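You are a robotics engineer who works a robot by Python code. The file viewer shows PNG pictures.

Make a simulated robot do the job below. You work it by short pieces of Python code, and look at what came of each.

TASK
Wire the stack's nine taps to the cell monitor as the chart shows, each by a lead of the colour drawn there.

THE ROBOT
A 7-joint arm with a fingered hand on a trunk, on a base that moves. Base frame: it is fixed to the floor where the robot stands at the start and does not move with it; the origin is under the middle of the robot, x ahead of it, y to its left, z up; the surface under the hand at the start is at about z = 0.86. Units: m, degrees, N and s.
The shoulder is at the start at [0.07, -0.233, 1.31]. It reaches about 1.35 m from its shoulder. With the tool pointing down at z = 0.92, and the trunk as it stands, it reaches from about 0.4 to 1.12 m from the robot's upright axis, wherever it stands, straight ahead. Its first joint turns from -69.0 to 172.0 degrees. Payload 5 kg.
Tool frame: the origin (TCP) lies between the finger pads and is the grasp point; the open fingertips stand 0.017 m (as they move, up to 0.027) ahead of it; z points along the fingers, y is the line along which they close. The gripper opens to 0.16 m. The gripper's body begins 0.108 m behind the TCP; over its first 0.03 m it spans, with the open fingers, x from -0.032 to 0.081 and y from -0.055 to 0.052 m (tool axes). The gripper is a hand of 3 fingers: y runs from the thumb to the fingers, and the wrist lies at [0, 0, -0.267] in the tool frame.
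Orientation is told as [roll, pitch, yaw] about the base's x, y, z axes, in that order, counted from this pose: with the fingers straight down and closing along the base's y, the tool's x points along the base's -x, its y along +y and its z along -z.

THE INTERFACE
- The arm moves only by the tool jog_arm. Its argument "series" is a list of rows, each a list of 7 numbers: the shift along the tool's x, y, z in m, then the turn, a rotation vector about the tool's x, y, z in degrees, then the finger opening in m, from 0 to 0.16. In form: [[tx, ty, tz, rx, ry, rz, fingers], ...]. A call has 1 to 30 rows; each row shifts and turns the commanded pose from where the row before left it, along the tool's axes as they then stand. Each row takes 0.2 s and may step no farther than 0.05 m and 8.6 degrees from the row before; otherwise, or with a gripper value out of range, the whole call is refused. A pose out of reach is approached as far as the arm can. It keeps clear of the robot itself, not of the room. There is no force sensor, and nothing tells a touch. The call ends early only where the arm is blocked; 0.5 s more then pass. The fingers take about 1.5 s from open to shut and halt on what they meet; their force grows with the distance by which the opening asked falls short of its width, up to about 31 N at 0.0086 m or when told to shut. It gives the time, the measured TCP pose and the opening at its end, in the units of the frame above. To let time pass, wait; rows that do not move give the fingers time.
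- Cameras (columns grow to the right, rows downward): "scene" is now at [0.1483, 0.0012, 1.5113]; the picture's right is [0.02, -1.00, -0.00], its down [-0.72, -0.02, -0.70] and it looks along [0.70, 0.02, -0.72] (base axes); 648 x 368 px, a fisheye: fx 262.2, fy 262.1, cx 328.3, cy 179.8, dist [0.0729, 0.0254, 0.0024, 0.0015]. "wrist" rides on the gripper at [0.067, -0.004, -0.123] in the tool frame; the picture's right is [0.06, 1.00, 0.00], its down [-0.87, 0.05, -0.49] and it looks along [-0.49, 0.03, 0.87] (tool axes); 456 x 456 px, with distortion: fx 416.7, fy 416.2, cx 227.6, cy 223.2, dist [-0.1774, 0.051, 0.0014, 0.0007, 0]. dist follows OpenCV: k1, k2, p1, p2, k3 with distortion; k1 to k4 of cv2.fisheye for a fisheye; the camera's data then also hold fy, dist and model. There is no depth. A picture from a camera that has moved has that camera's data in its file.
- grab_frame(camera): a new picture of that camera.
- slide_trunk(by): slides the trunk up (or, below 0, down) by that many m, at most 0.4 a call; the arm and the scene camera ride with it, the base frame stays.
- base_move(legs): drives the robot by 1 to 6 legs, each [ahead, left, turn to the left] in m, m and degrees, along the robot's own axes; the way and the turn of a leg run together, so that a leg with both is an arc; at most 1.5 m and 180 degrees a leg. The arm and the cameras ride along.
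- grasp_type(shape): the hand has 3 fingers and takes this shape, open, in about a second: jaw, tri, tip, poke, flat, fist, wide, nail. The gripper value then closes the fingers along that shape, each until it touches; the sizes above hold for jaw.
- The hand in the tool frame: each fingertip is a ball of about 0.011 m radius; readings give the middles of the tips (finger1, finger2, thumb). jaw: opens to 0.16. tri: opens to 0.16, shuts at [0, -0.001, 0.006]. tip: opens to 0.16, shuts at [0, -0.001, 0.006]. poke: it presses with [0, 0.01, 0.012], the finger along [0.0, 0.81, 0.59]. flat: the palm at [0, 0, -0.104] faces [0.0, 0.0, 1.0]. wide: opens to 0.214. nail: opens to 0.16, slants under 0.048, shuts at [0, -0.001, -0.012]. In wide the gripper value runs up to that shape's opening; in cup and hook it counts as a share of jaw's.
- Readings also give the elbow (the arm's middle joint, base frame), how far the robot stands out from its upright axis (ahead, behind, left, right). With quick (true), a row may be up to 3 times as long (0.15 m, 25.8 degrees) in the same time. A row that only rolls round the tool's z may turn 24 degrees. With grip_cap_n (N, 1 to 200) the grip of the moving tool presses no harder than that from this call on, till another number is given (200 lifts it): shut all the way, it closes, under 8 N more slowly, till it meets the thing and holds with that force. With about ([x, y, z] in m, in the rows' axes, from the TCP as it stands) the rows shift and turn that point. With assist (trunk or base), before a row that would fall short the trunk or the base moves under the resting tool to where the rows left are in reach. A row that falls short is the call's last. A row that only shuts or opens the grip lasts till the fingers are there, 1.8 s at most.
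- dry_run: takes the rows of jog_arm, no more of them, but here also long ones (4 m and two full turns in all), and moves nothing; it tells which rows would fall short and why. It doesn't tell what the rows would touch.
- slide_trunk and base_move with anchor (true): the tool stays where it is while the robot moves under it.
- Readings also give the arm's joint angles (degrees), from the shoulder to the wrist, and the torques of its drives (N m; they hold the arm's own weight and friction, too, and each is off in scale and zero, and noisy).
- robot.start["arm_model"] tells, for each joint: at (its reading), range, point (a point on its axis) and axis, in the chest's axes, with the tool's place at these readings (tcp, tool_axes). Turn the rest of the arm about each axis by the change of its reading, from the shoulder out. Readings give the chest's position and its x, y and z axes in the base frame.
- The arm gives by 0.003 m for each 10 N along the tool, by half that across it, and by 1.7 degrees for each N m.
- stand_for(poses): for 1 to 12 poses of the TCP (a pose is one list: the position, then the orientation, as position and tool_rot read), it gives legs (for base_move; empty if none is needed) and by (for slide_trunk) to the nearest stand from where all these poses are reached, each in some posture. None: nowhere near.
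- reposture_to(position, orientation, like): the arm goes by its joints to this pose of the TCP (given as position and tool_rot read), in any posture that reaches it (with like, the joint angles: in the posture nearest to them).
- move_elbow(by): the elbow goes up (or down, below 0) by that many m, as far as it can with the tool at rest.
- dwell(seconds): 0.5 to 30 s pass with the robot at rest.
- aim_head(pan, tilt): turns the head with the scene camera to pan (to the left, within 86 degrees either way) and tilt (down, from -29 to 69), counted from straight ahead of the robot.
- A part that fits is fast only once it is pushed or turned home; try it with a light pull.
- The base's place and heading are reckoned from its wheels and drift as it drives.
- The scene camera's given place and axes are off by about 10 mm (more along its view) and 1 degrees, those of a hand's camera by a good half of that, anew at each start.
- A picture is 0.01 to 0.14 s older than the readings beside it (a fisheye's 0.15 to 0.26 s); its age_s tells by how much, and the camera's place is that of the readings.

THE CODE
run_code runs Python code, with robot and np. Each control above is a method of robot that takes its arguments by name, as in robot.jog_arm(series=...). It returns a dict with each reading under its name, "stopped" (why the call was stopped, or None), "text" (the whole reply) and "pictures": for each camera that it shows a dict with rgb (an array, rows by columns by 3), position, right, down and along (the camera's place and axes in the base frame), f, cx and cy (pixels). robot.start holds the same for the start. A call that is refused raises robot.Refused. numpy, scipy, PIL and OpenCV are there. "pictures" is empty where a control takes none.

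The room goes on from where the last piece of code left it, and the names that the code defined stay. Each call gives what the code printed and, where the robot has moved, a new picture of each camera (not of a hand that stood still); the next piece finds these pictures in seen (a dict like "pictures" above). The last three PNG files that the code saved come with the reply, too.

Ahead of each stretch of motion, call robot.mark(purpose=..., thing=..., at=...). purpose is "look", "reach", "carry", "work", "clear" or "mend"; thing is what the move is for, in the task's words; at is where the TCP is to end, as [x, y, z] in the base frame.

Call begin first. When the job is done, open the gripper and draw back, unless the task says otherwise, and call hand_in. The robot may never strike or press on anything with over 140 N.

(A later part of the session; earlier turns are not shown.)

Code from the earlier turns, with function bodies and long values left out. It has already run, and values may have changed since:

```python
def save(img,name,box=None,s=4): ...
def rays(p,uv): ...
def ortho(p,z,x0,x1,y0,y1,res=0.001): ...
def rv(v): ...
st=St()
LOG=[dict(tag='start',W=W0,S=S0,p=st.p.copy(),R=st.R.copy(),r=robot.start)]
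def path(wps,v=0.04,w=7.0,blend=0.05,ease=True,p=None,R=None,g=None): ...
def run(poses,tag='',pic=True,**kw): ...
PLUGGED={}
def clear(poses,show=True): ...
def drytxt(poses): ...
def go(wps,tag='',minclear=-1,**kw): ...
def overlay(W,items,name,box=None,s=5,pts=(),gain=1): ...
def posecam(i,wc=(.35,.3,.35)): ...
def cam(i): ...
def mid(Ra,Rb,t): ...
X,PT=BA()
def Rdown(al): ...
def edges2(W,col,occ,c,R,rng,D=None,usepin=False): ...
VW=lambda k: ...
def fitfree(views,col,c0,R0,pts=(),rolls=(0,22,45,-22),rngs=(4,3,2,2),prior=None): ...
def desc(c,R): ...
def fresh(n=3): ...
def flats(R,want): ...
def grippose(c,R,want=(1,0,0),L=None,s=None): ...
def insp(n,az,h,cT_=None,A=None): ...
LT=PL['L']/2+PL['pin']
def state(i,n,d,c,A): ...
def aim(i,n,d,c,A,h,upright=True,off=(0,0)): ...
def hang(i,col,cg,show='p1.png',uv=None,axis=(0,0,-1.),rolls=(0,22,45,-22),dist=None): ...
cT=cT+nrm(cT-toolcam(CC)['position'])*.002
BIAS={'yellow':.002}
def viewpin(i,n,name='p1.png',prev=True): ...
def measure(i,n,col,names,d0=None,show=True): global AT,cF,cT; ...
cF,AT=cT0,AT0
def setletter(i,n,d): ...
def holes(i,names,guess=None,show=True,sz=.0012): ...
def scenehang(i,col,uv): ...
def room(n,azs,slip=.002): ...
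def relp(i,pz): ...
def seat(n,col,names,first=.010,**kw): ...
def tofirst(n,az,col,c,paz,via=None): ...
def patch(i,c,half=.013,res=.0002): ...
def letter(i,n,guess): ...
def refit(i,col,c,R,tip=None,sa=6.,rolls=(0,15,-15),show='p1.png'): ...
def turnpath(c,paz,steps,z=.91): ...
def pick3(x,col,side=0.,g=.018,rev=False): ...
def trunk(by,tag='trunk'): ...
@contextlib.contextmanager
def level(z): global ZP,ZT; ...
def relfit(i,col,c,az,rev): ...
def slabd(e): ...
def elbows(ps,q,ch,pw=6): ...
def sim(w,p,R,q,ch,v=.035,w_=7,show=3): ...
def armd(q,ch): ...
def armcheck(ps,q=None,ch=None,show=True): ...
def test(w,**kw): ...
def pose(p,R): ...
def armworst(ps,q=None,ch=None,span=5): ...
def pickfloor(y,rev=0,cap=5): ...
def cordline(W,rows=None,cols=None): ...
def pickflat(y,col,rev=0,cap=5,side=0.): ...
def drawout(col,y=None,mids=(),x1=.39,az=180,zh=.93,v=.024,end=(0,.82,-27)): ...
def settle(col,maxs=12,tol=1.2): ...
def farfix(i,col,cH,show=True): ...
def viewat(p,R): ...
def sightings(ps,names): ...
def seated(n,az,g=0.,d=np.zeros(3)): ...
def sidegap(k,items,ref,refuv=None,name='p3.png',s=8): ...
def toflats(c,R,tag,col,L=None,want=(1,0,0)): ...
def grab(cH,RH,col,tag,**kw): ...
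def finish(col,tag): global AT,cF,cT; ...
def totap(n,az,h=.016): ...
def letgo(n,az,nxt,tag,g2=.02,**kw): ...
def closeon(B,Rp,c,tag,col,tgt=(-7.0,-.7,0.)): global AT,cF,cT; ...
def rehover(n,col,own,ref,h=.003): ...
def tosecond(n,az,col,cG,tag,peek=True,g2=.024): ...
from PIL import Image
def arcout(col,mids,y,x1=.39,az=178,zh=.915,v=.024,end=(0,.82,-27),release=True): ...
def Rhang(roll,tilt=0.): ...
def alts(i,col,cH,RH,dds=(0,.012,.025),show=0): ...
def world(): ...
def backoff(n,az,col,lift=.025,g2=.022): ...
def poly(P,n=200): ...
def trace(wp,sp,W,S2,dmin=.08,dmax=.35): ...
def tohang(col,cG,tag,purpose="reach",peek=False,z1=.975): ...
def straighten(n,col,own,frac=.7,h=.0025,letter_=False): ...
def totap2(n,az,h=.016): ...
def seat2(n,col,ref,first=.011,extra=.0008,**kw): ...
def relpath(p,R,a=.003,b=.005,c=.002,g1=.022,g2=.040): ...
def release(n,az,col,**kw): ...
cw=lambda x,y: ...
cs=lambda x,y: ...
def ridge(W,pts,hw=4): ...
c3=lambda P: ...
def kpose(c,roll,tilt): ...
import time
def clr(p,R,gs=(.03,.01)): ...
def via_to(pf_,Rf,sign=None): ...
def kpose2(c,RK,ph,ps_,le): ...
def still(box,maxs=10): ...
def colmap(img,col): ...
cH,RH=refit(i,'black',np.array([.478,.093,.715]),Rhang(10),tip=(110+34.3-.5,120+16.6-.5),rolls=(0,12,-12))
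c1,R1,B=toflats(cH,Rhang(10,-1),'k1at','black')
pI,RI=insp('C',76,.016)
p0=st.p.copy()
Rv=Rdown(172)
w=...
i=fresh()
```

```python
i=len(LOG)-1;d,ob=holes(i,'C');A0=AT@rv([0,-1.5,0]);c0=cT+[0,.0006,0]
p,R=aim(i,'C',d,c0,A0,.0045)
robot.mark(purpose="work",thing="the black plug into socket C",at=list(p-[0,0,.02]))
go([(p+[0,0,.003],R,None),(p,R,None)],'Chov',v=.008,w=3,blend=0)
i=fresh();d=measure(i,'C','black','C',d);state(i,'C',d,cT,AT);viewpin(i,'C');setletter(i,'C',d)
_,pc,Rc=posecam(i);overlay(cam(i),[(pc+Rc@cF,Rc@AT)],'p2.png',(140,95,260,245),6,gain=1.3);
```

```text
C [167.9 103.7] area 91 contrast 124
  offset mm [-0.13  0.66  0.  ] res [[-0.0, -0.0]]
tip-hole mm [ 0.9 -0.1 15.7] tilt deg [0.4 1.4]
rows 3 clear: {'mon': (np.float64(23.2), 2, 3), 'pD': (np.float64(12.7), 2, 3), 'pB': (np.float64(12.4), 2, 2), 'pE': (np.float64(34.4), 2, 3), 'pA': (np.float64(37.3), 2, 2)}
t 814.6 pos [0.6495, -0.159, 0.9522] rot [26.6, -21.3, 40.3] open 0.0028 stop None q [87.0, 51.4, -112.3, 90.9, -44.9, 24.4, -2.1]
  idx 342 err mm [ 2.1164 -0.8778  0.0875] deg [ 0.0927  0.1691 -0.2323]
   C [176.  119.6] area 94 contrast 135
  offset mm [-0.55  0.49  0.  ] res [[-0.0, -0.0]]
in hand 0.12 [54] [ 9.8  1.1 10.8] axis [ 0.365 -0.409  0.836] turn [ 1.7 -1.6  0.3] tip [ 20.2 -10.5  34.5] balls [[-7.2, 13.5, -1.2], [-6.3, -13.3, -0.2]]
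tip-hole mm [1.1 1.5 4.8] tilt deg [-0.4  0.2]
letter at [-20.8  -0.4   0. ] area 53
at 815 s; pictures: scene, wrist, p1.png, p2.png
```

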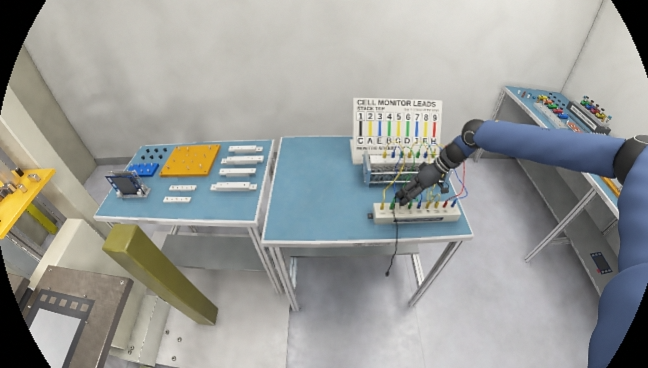

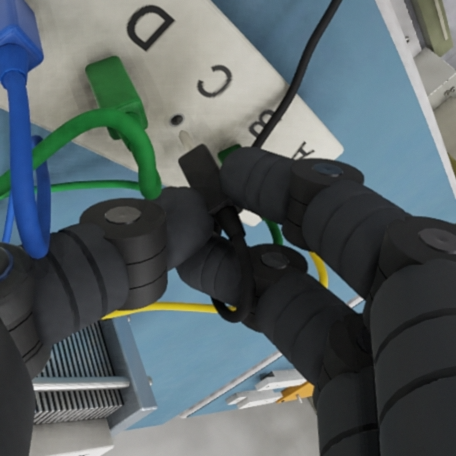

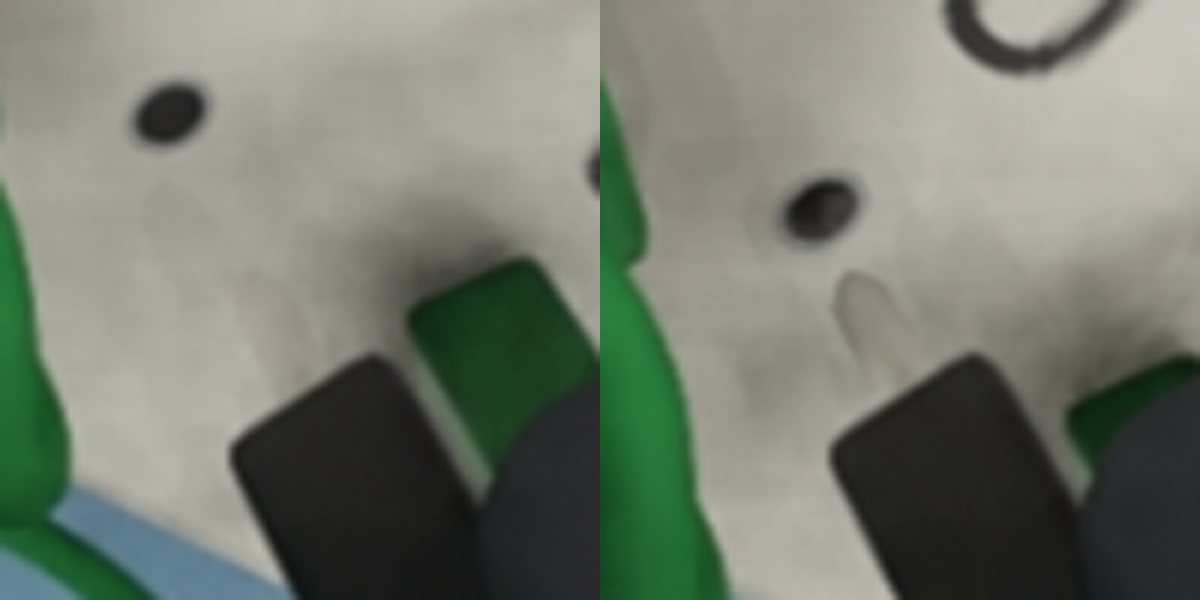

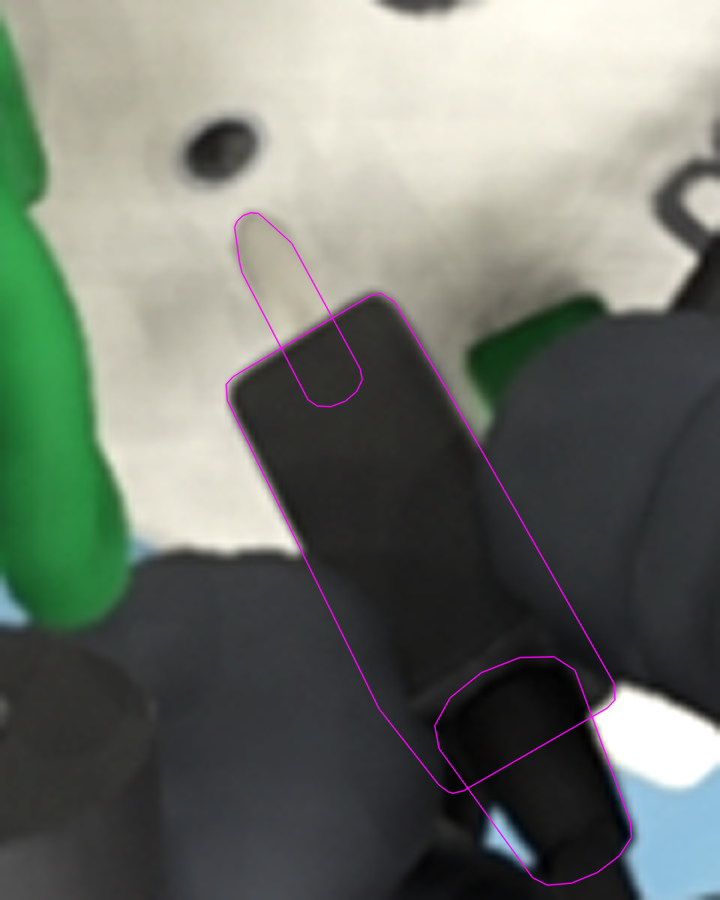

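```python
rehover('C','black','C','@C',h=.0025)
```

```text
tip-hole mm [1.1 1.5 4.8] tilt deg [-0.4  0.2]
t 815.0 pos [0.6498, -0.1606, 0.9491] rot [26.4, -21.4, 40.4] open 0.0028 stop None q [86.8, 51.5, -112.3, 90.8, -44.8, 24.4, -2.3]
  idx 343 err mm [ 3.5531 -0.9285 -0.7141] deg [ 0.0159 -0.0278 -0.2051]
   C [179.8 127.3] area 82 contrast 130
  offset mm [-0.19  0.84  0.01] res [[-0.0, -0.0]]
in hand 0.17 [62] [ 9.9  1.1 11. ] axis [ 0.363 -0.406  0.838] turn [-1.2 -0.2  0.1] tip [ 20.2 -10.4  34.8] balls [[-7.3, 13.5, -1.0], [-6.5, -13.4, -0.6]]
tip-hole mm [ 0.2 -0.5  2.4] tilt deg [-0.3  0.5]
letter at [-20.8  -0.3   0. ] area 52
tip-hole mm [ 0.2 -0.5  2.4] tilt deg [-0.3  0.5]
move [-0.2  0.5 -4.4]
t 816.1 pos [0.6476, -0.1594, 0.945] rot [26.4, -21.4, 40.4] open 0.0028 stop None q [86.5, 51.4, -112.3, 90.7, -44.6, 24.2, -2.4]
  idx 344 err mm [ 1.5182 -0.2126 -0.4137] deg [ 0.0159 -0.0278 -0.2051]
   letter area 53 of 52
in hand 0.16 [65] [10.7  0.8  9.8] axis [ 0.356 -0.415  0.837] turn [ 0.7 -0.1 -0.7] tip [ 20.8 -11.   33.5] balls [[-6.9, 13.5, 0.2], [-5.7, -13.4, 1.0]]
[[0.0151, 0.0149, 0.0067], [-0.015, 0.0011, 0.0025], [0.0009, -0.0076, 0.003]] [47.23, 3.24, 10.21, -0.82, 2.24, 0.8, 0.18]
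at 816 s; pictures: scene, wrist, p1.png
```

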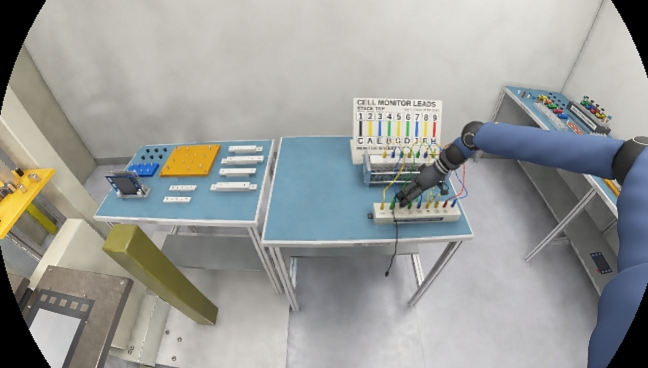

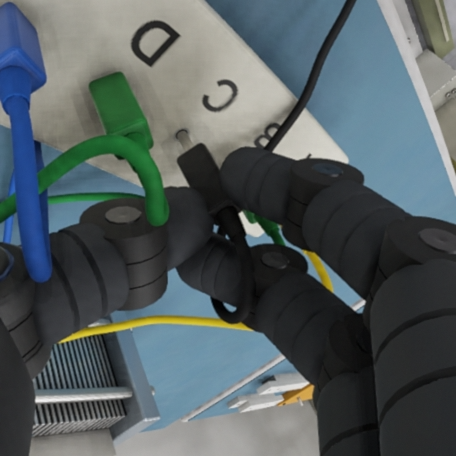

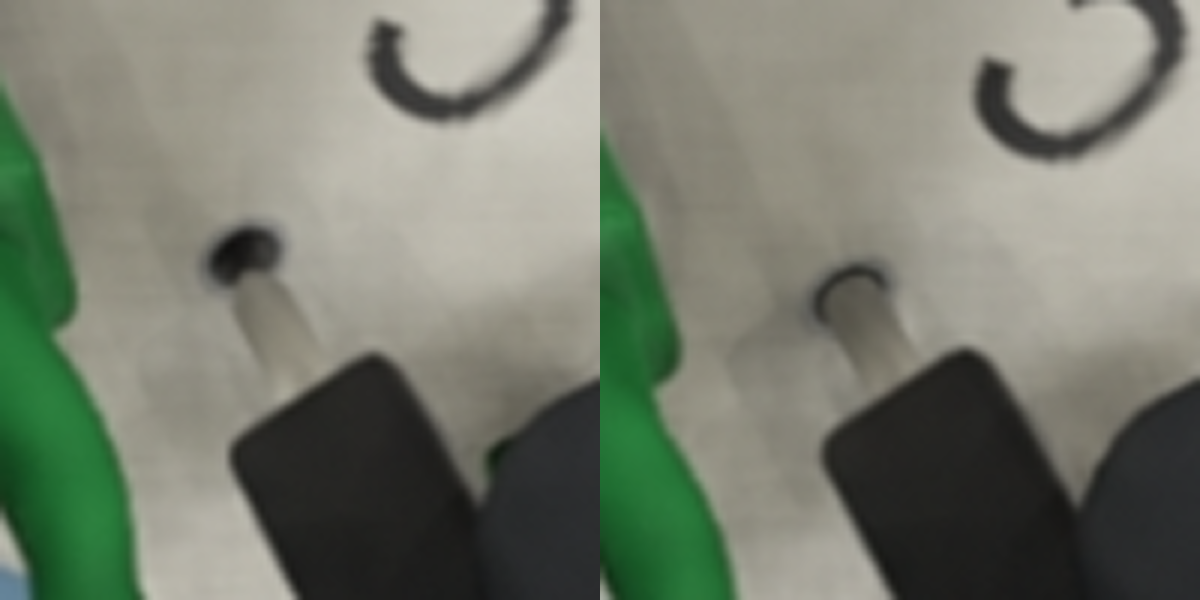

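```python
st.kth=70
g=seat2('C','black','@C',first=.0105);print(g)
```

```text
t 816.9 pos [0.6496, -0.1602, 0.9376] rot [26.5, -21.3, 40.6] open 0.0028 stop None q [85.8, 51.0, -112.3, 89.9, -44.3, 24.4, -2.8]
  idx 345 err mm [ 3.5182 -1.0126  2.6863] deg [0.0216 0.1088 0.0313]
   letter area 54 of 52
[[0.0151, 0.0149, 0.0067], [-0.015, 0.0011, 0.0025], [0.0008, -0.0086, 0.0017]] [43.04, 2.99, 8.49, -0.4, 2.11, -0.12, 0.25]
gap mm 6.5 tilt [-0.   0.4] lat [-0.4  0. ] 0.1 [35] 14
t 818.0 pos [0.6499, -0.1614, 0.9284] rot [26.6, -21.4, 40.6] open 0.0036 stop None q [84.9, 50.6, -112.3, 88.8, -43.9, 24.6, -3.4]
  idx 346 err mm [ 3.8182 -2.2126  8.2386] deg [0.1573 0.0934 0.0678]
   letter area 55 of 52
[[0.0151, 0.0175, 0.0061], [-0.0146, 0.0018, 0.0013], [0.0001, -0.0054, 0.0009]] [31.71, 1.83, 2.35, -0.8, 0.78, -1.35, 0.18]
gap mm 0.7 tilt [-0.2  0.1] lat [-0.4  0.2] 0.15 [33] 15
lag 0.008116068370665475
t 818.7 pos [0.6492, -0.1611, 0.9304] rot [26.5, -21.3, 40.3] open 0.0028 stop None q [85.2, 51.0, -112.1, 89.7, -44.2, 24.0, -3.1]
  idx 347 err mm [ 3.1182 -1.9126  0.5   ] deg [ 0.0218  0.1087 -0.2687]
   letter area 56 of 52
[47.83, 3.04, 12.03, 1.96, 2.14, 1.19, 0.25]
gap mm 0.7 tilt [-0.4 -0.5] lat [-0.4  0.1] 0.19 [32] 15
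0.000733900876599163
at 819 s; pictures: scene, wrist, p2.png, p1.png
```

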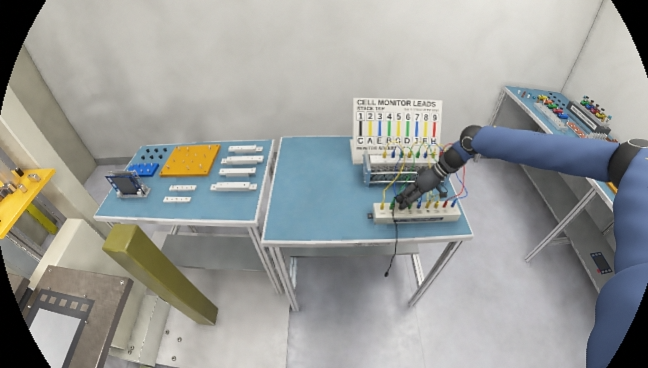

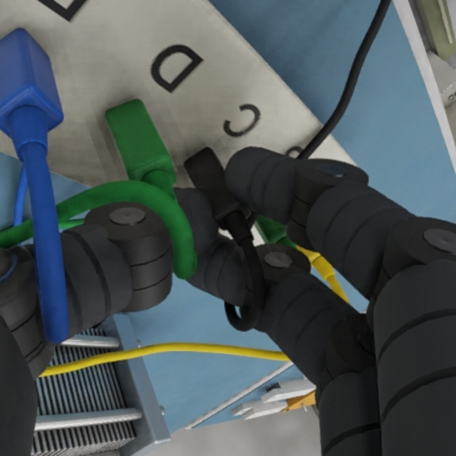

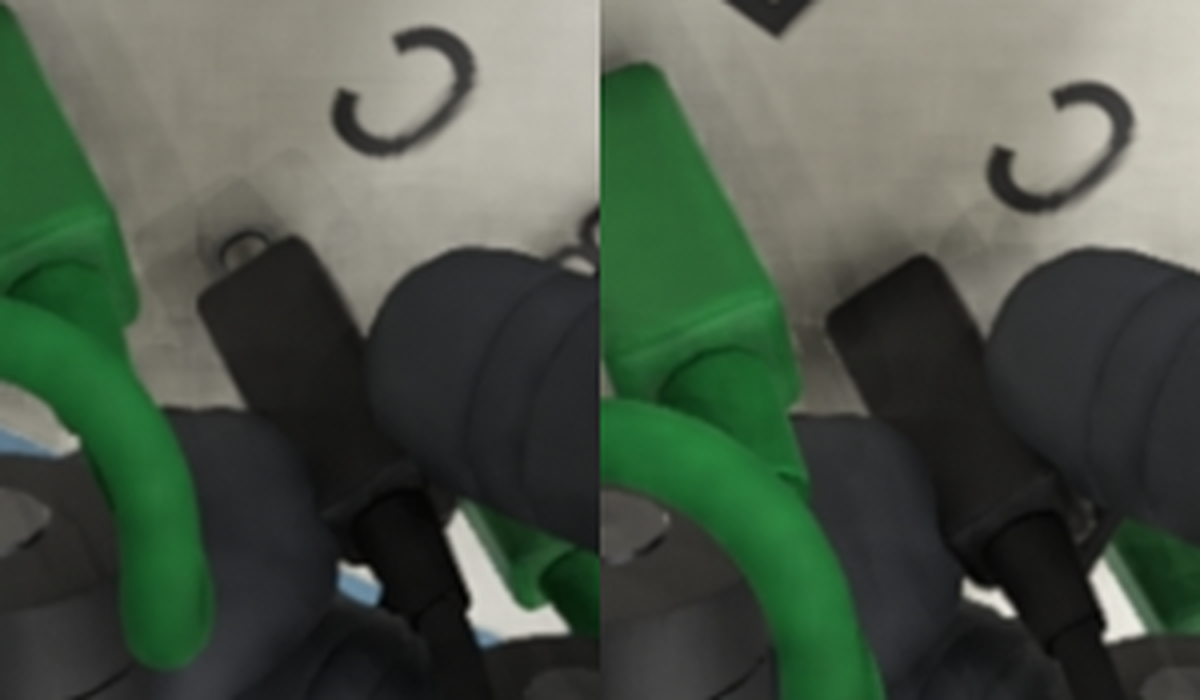

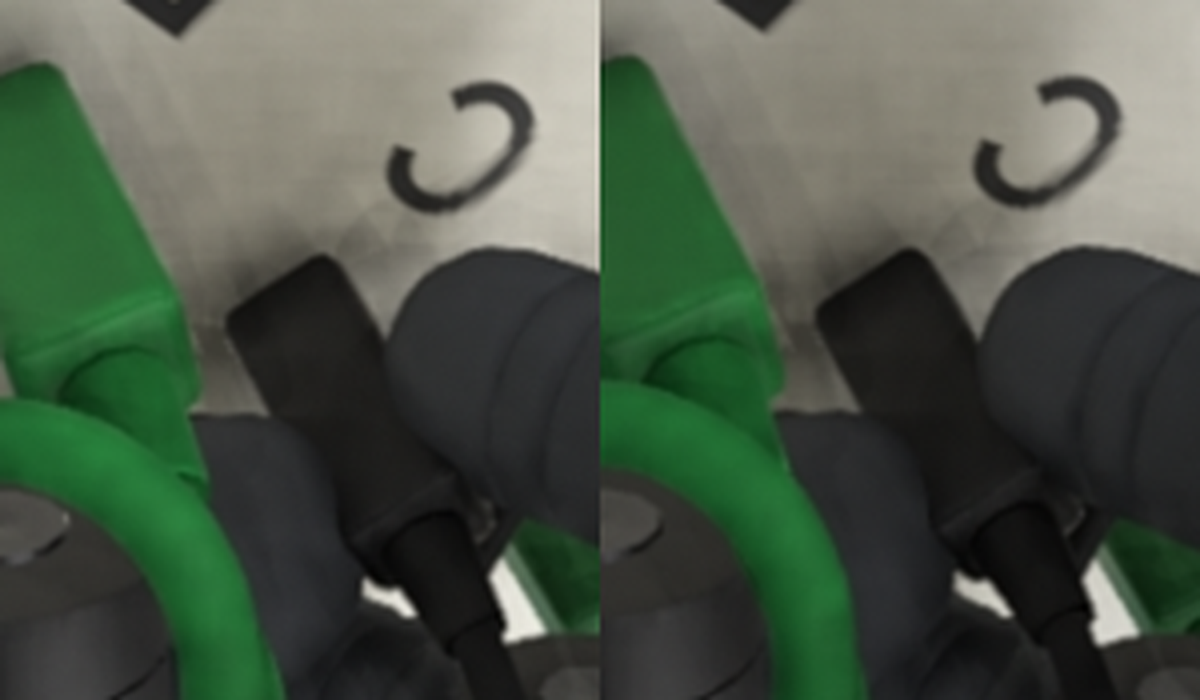

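```python
p=st.p.copy();R=st.R
p1=p-R[:,2]*.010+R[:,0]*.003+[0,0,.001];p2=p-R[:,2]*.022+R[:,0]*.004+[0,0,.004]
ps=[(p,R,.013)]+path([(p1,R,.021),(p2,R,.044)],v=.012,p=p,g=.013,blend=.005)
for q in ps: print({k:round(float(v[0])*1e3,1) for k,v in clear([(q[0]+[.002,0,0],q[1],q[2])],False).items() if v[0]<.012})
robot.mark(purpose="clear",thing="the black plug in socket C",at=list(p2+[-.008,-.008,.066]))
run(ps,'Crel');k=fresh();im=np.clip(cam(k)['rgb'].astype(float)*1.4,0,255).astype(np.uint8);save(im,'p1.png',None,2);print(LOG[k]['r']['fingertips'])
```

```text
{'mon': -0.0, 'pD': 10.0, 'pB': -3.5}
{'mon': 2.5, 'pD': 8.6, 'pB': -1.6}
{'mon': 7.5, 'pD': 6.5, 'pB': 5.6}
{'pD': 6.9}
{'pD': 8.5}
t 821.2 pos [0.6472, -0.1731, 0.9512] rot [26.5, -21.4, 40.3] open 0.0432 stop None q [87.4, 52.3, -113.1, 90.8, -44.9, 25.1, -3.0]
  idx 348 err mm [3.0298 0.6128 0.4075] deg [ 0.0867  0.0326 -0.2686]
[[0.015, 0.0316, 0.006], [-0.0148, 0.0321, 0.0074], [-0.0005, -0.034, 0.0052]]
at 821 s; pictures: scene, wrist, p1.png
```

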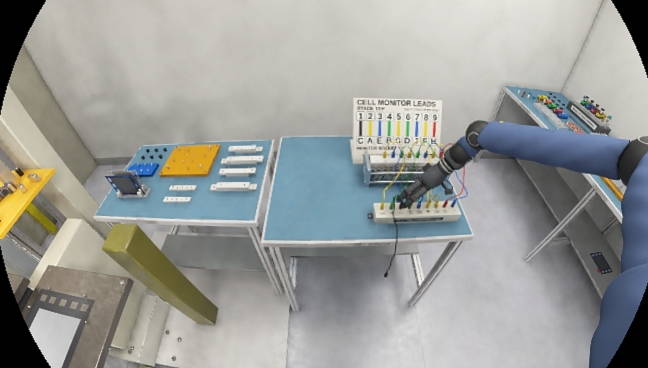

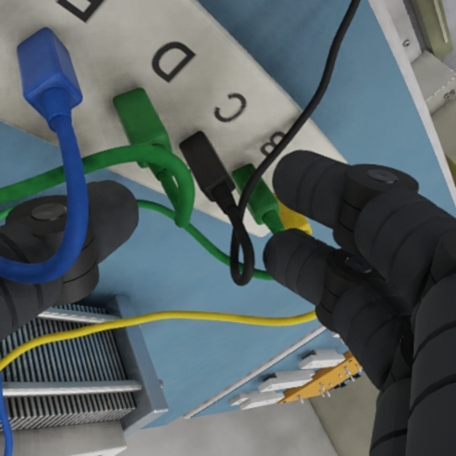

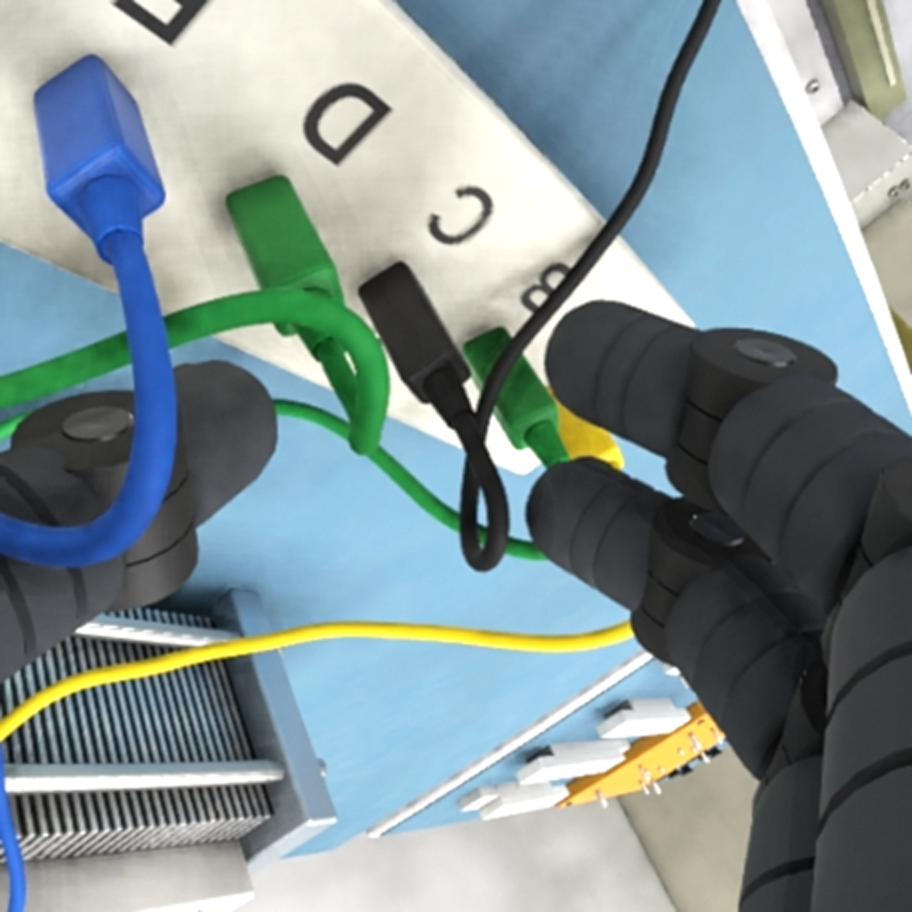

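```python
p=st.p.copy();R=st.R
ps=path([(p+[0,0,.03],R,.046),(p+[-.005,-.004,.07],R,.044)],v=.02,blend=.008)
run(ps,'Crel2');PLUGGED['C']=76;k=fresh();save(cam(k)['rgb'],'p1.png',None,2);save(LOG[k]['S']['rgb'],'p2.png',(360,130,480,290),6)
```

```text
t 822.7 pos [0.6424, -0.1765, 1.0212] rot [26.5, -21.4, 40.3] open 0.044 stop None q [91.8, 54.9, -110.8, 94.8, -49.8, 25.9, -1.2]
  idx 349 err mm [3.2298 1.2128 0.4075] deg [ 0.0867  0.0326 -0.2686]
at 823 s; pictures: scene, wrist, p1.png, p2.png
```

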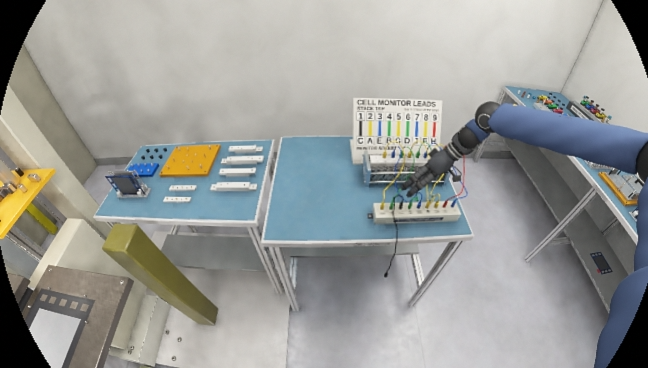

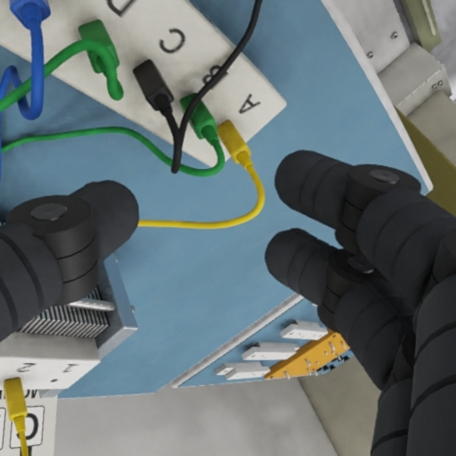

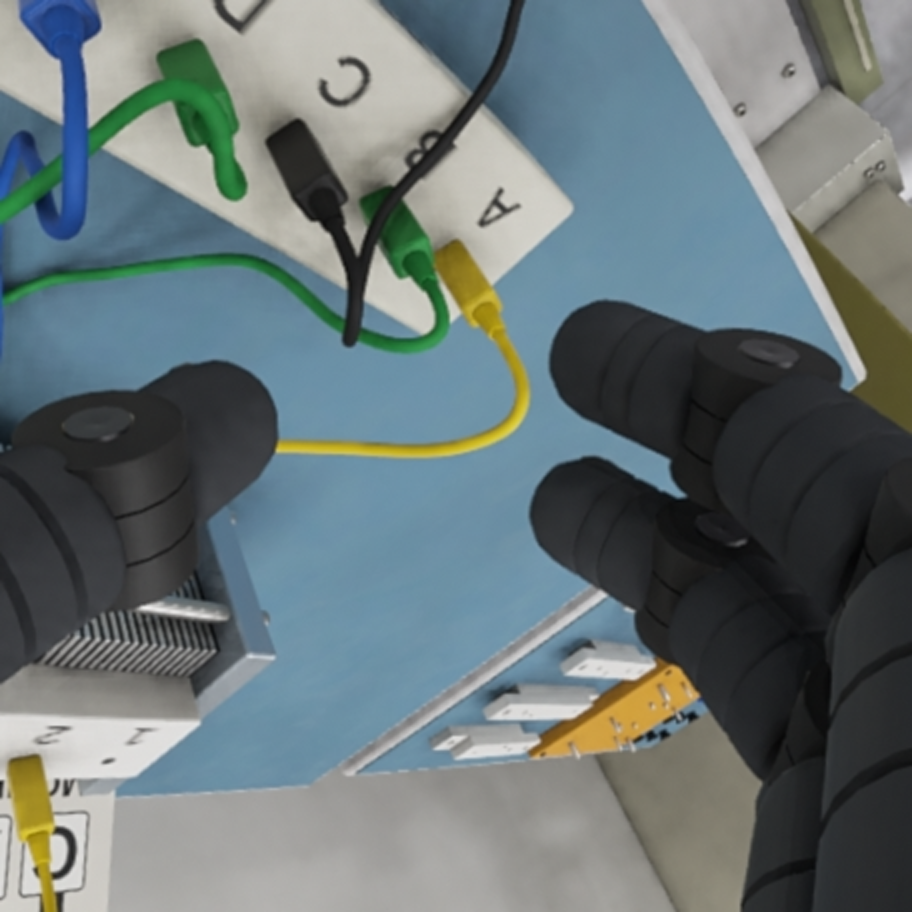

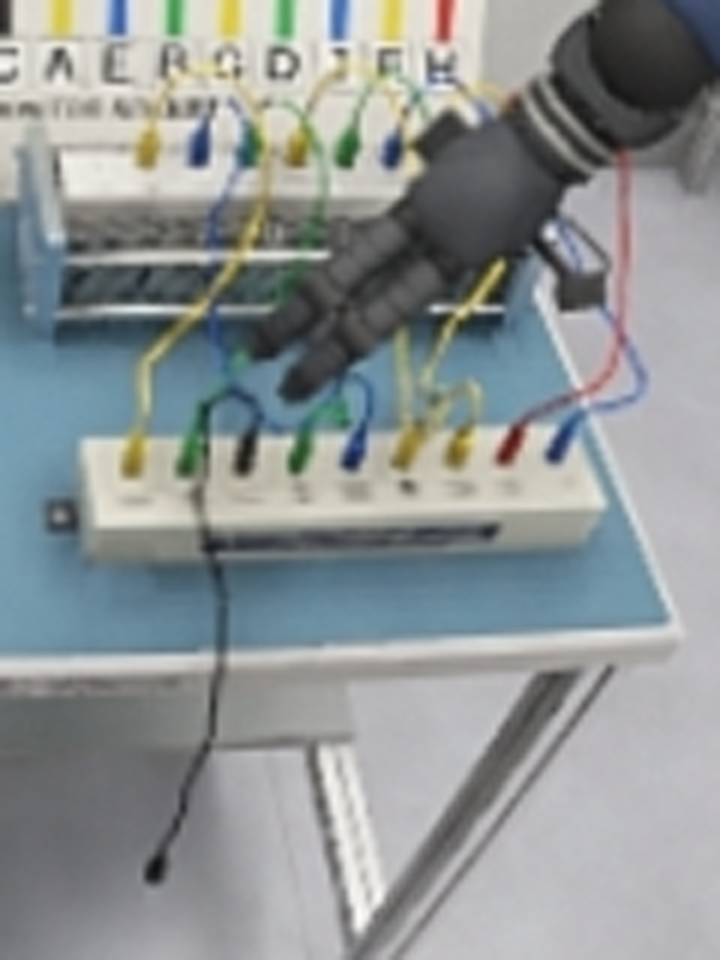

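```python
st.kth=72
cG=scenehang(k,'black',(386,275))+[.004,0,-.008]
Rg=np.array([[0,0,-1.],[0,1,0],[1,0,0]]).T;pg,Rh,Rp=grippose(cG,Rg);pre=pg+[-.055,0,.025];pb=st.p.copy();R=st.R
robot.mark(purpose="reach",thing="the black lead's other plug, hanging at the edge",at=list(pg))
ps=path([((.50,pb[1]-.005,1.01),mid(R,Rh,.3),.038),((.415,(pb[1]+pre[1])/2,.85),mid(R,Rh,.7),.038),(pre,Rh,.038)],v=.037,w=7,blend=.04)
b=clear(ps);assert 'every row' in drytxt(ps) and min(v[0] for v in b.values())>.004
j=int(np.argmin([abs(a[0][2]-.905) for a in ps]));run(ps[:j+1],'Cside');st.side=kside=fresh(5);run(ps[j+1:],'k2')
i=still((180,140,260,260));cH,RH=hang(i,'black',cG);save(cam(kside)['rgb'],'p3.png',(0,330,456,456),3)
al=alts(i,'black',cH,RH,dds=(-.012,0,.012))
```

```text
hanging plug near [[385. 275.]] [ 0.4997 -0.1369  0.601 ]
rows 16 clear: {}
t 824.8 pos [0.441, -0.1658, 0.8958] rot [21.1, -25.2, -2.0] open 0.0392 stop None q [73.5, 70.2, -115.2, 127.8, -21.9, -29.6, 29.7]
  idx 350 err mm [2.4338 0.0013 1.4401] deg [ 0.0806  0.1053 -0.354 ]
t 827.3 pos [0.4539, -0.1414, 0.6344] rot [19.5, -29.5, -32.0] open 0.0392 stop None q [48.8, 48.2, -117.3, 104.3, 12.3, -52.5, 35.2]
  idx 351 err mm [ 2.5659 -0.4849  1.3097] deg [-0.0765  0.1888 -0.1768]
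diff 30.0
diff 18.3
diff 11.9
   (0.09, [25]) c [ 0.4483 -0.1108  0.7108] droop 60.8 az 91.0 left [0.03 0.87 0.49]
   (0.09, [25]) c [ 0.4473 -0.1095  0.7109] droop 60.7 az 88.4 left [0.4  0.8  0.45]
   (0.09, [25]) c [ 0.4484 -0.1099  0.7114] droop 60.7 az 92.9 left [-0.34  0.82  0.47]
Traceback (most recent call last):
  File "code287", line 6, in alts
    for dd in dds: out+=fitfree([(W,occ)],col,cH+ray*dd,RH,rolls=(-20,-8,0,8,20),rngs=(4,3,3,2,2))
                        ~~~~~~~^^^^^^^^^^^^^^^^^^^^^^^^^^^^^^^^^^^^^^^^^^^^^^^^^^^^^^^^^^^^^^^^^^^
  File "code83", line 11, in fitfree
    try: x,n,e=fit2(views,col,pfn,np.zeros(6),rngs=rngs,pts=pts,prior=(lambda x:np.r_[x[:3]/30,x[3:]/60]) if prior is None else (lambda x,pfn=pfn:prior(*pfn(x))))
               ~~~~^^^^^^^^^^^^^^^^^^^^^^^^^^^^^^^^^^^^^^^^^^^^^^^^^^^^^^^^^^^^^^^^^^^^^^^^^^^^^^^^^^^^^^^^^^^^^^^^^^^^^^^^^^^^^^^^^^^^^^^^^^^^^^^^^^^^^^^^^^^^^^^
  File "code95", line 19, in fit2
    E=[edges2(W,col,occ,*posef(x),rng,Df(x) if Df else None)+(pinedges(W,occ,*posef(x),rng,Df(x) if Df else None) if usepin and rng<=3 else []) for W,occ in views]
       ~~~~~~^^^^^^^^^^^^^^^^^^^^^^^^^^^^^^^^^^^^^^^^^^^^^^^
  File "code77", line 16, in edges2
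    if cv2.pointPolygonTest(other,(float(q[0]),float(q[1])),True)>-2 or cv2.pointPolygonTest(up,(float(q[0]),float(q[1])),True)>-1.5: continue
                                   ~~~~~^^^^^^
<run_path>.BrokenOff: this piece has run for an hour
at 831 s; pictures: scene, wrist, p1.png, p3.png
```

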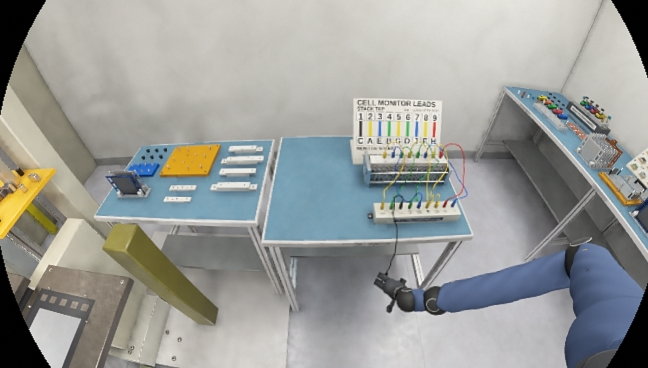

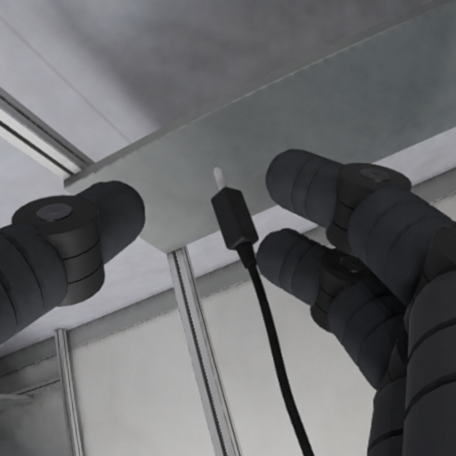

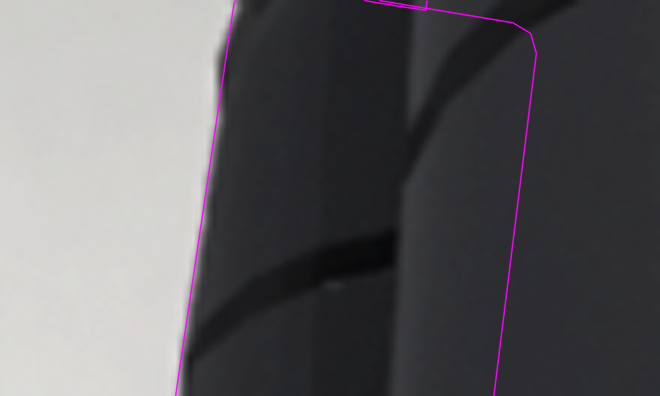

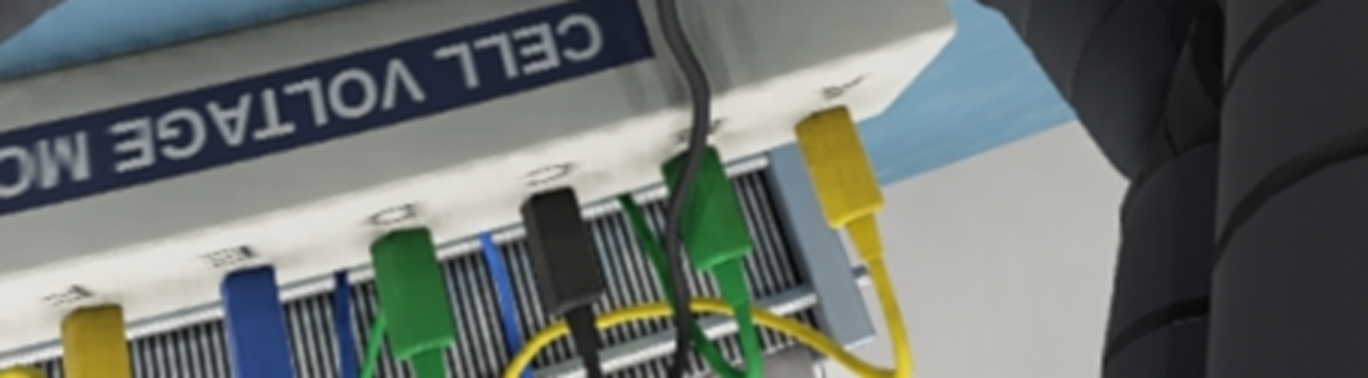

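```python
_edges2=edges2
def edges2(W,col,occ,c,R,rng,D=None,usepin=False):
    if (c-W['position'])@np.array(W['along'])<.06: raise ValueError('too near')
    return _edges2(W,col,occ,c,R,rng,D,usepin)
i=fresh();W,occ=VW(i);ray=rays(W,np.array([[234.,218.]]))[0];out=[];t0=time.time()
for ro in (-35,-20,25,40):
    out+=fitfree([(W,occ)],'black',W['position']+ray*.2,Rhang(ro),pts=[(0,np.array([LT,0,0]),np.array([216.3,168.5]),.5)],rolls=(0,),rngs=(5,4,3,3,2,2))
ims=[]
for a in out: print(a[1:3],desc(a[3],flats(a[4],np.array([1.,0,0]))));ims.append(overlay(W,[(a[3],a[4])],None,(200,160,270,275),5,gain=1.7))
Image.fromarray(np.concatenate(ims,1)).save('p1.png');print(time.time()-t0)
```

```text
(0.17, [95]) c [ 0.4988 -0.1383  0.6112] droop 87.4 az 206.3 left [-0.4   0.92 -0.  ]
(0.17, [95]) c [ 0.4988 -0.1383  0.6112] droop 87.4 az 206.4 left [-0.4   0.92 -0.  ]
(0.14, [101]) c [ 0.5    -0.1385  0.6105] droop 86.2 az 194.0 left [-0.44  0.9   0.01]
(0.17, [96]) c [ 0.4993 -0.1384  0.6109] droop 86.7 az 198.2 left [-0.42  0.91  0.01]
10.435147047042847
at 831 s; pictures: p1.png
```

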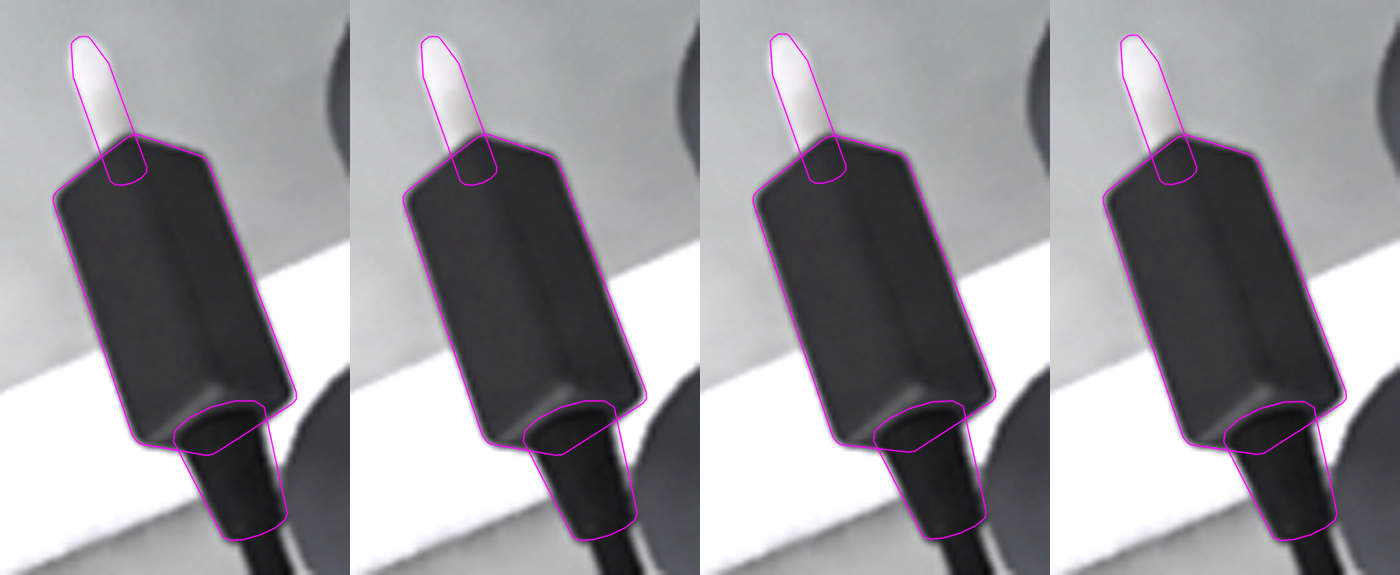

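```python
cH,RH=out[3][3],flats(out[3][4],np.array([1.,0,0]))
st.q0=-6.8
c1,R1,B=toflats(cH,RH,'k2at','black');m=(B[0]+B[2])/2;print(m,st.ok)
if st.ok and np.abs(m-[-7.5,-.7,0]).max()<6: closeon(B,R1,c1,'k2close','black',tgt=(-8.0,-.7,-.7))
```

```text
rows 7 clear: {}
t 833.2 pos [0.5042, -0.1407, 0.6274] rot [18.1, -26.4, -7.1] open 0.0392 stop None q [56.9, 48.5, -120.5, 97.9, 0.8, -29.8, 26.1]
  idx 354 err mm [ 0.8836 -1.7631  1.5385] deg [ 0.0162  0.2738 -0.4787]
two (0.13, [99, 126]) c [ 0.5024 -0.139   0.6086] droop 86.8 az 199.8 left [-0.53  0.85  0.01]
one (0.11, [130]) c [ 0.5005 -0.1394  0.6097] droop 86.8 az 201.8 left [-0.49  0.87  0.01]
[[-13.7, 31.9, 8.3], [-4.4, -27.8, -9.7]]
[-9.0736  2.0159 -0.7069] True
shift [ 1.1 -2.7  0. ]
t 835.6 pos [0.5042, -0.1423, 0.6241] rot [18.1, -26.4, -7.0] open 0.0039 stop None q [56.8, 48.5, -120.4, 97.5, 0.8, -29.5, 26.1]
  idx 355 err mm [-0.4014 -0.9792 -0.6686] deg [ 0.0159  0.2738 -0.3787]
[[0.0146, 0.0125, 0.0069], [-0.0153, -0.0012, 0.0008], [0.0001, -0.0117, 0.0031]]
in hand 0.17 [70] [10.3 -1.6  8.6] axis [ 0.36  -0.457  0.814] turn [ 2.9 -0.3 -2.7] tip [ 20.5 -14.5  31.6] balls [[-6.3, 13.3, 1.5], [-3.5, -15.0, 0.5]]
at 836 s; pictures: scene, wrist, p2.png, p1.png
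```

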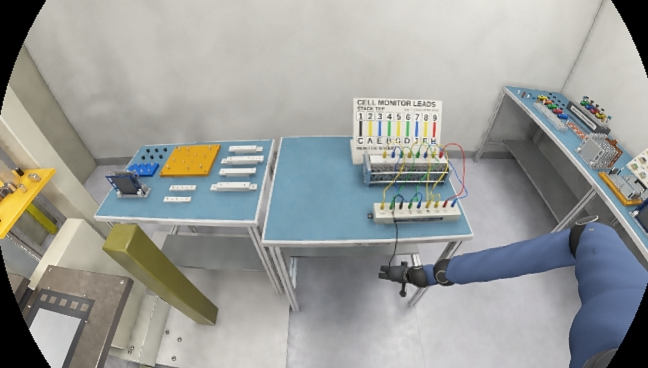

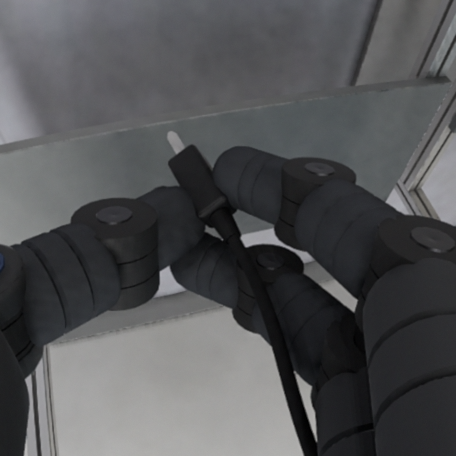

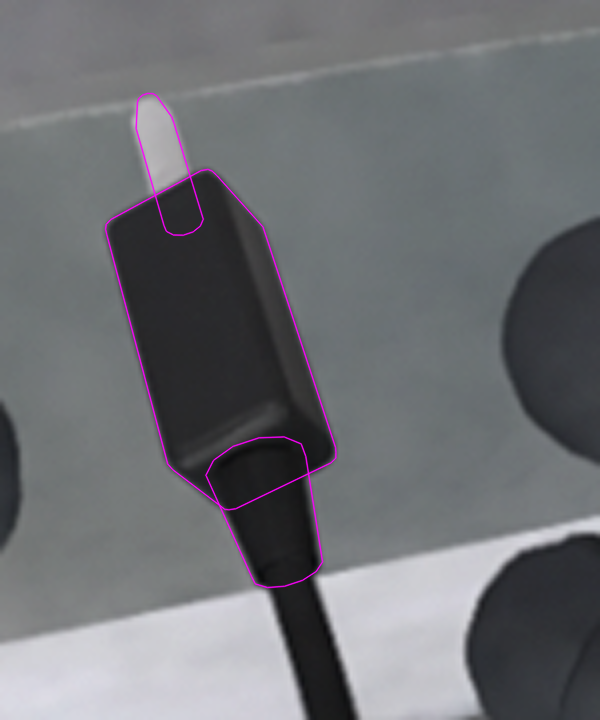

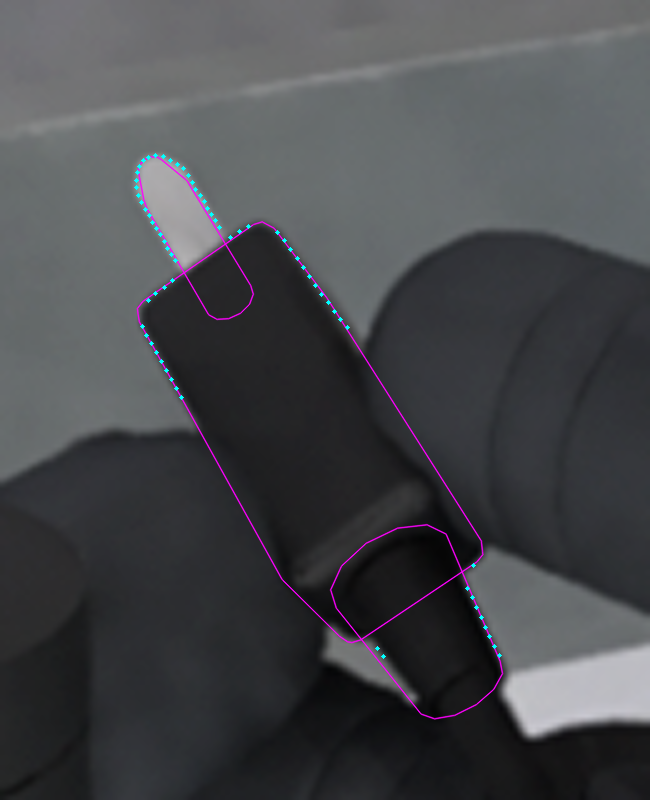

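```python
st.q0=-5.0
room('1',[290,296,302])
Wa,Wb=cam(330),cam(349)
ims=[]
for z in (.955,.964,.975):
    a=ortho(Wa,z,.76,.95,-.11,.0,res=.0004);b=ortho(Wb,z,.76,.95,-.11,.0,res=.0004);ims.append((a*.5+b*.5).astype(np.uint8))
Image.fromarray(np.concatenate(ims,1)).save('p1.png')
save(Wa['rgb'],'p2.png',(0,0,260,160),4);save(Wb['rgb'],'p3.png',(0,250,200,420),4)
for az in (296,300):
    ps=path(totap('1',az),v=.037,w=6,blend=.04);clear(ps);print(az,drytxt(ps)[:200]);clear([(*insp('1',az,-.018),.008)])
```

```text
290 {'panel': [3, 1, 0], '4': [73, 69, 67], '3': [37, 33, 31], '2': [4, -1, -2]}
296 {'panel': [3, 1, 0], '4': [71, 69, 68], '3': [36, 33, 32], '2': [2, -2, 0]}
302 {'panel': [3, 1, 0], '4': [70, 69, 69], '3': [35, 33, 34], '2': [1, -2, 2]}
rows 28 clear: {'strip': (np.float64(31.6), 27, 3), 'table': (np.float64(34.2), 6, 2), 'p2': (np.float64(19.2), 27, 3)}
296 every row is in reach
rows 1 clear: {'stack': (np.float64(7.6), 0, 3), 'strip': (np.float64(-2.4), 0, 3), 'p3': (np.float64(31.3), 0, 2), 'p2': (np.float64(-3.4), 0, 2)}
rows 27 clear: {'strip': (np.float64(31.6), 26, 3), 'table': (np.float64(34.3), 5, 2), 'p2': (np.float64(18.0), 26, 3)}
300 every row is in reach
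rows 1 clear: {'stack': (np.float64(7.6), 0, 3), 'strip': (np.float64(-2.4), 0, 3), 'p3': (np.float64(32.0), 0, 2), 'p2': (np.float64(-1.9), 0, 2)}
at 836 s; pictures: scene, wrist, p1.png, p2.png, p3.png
```

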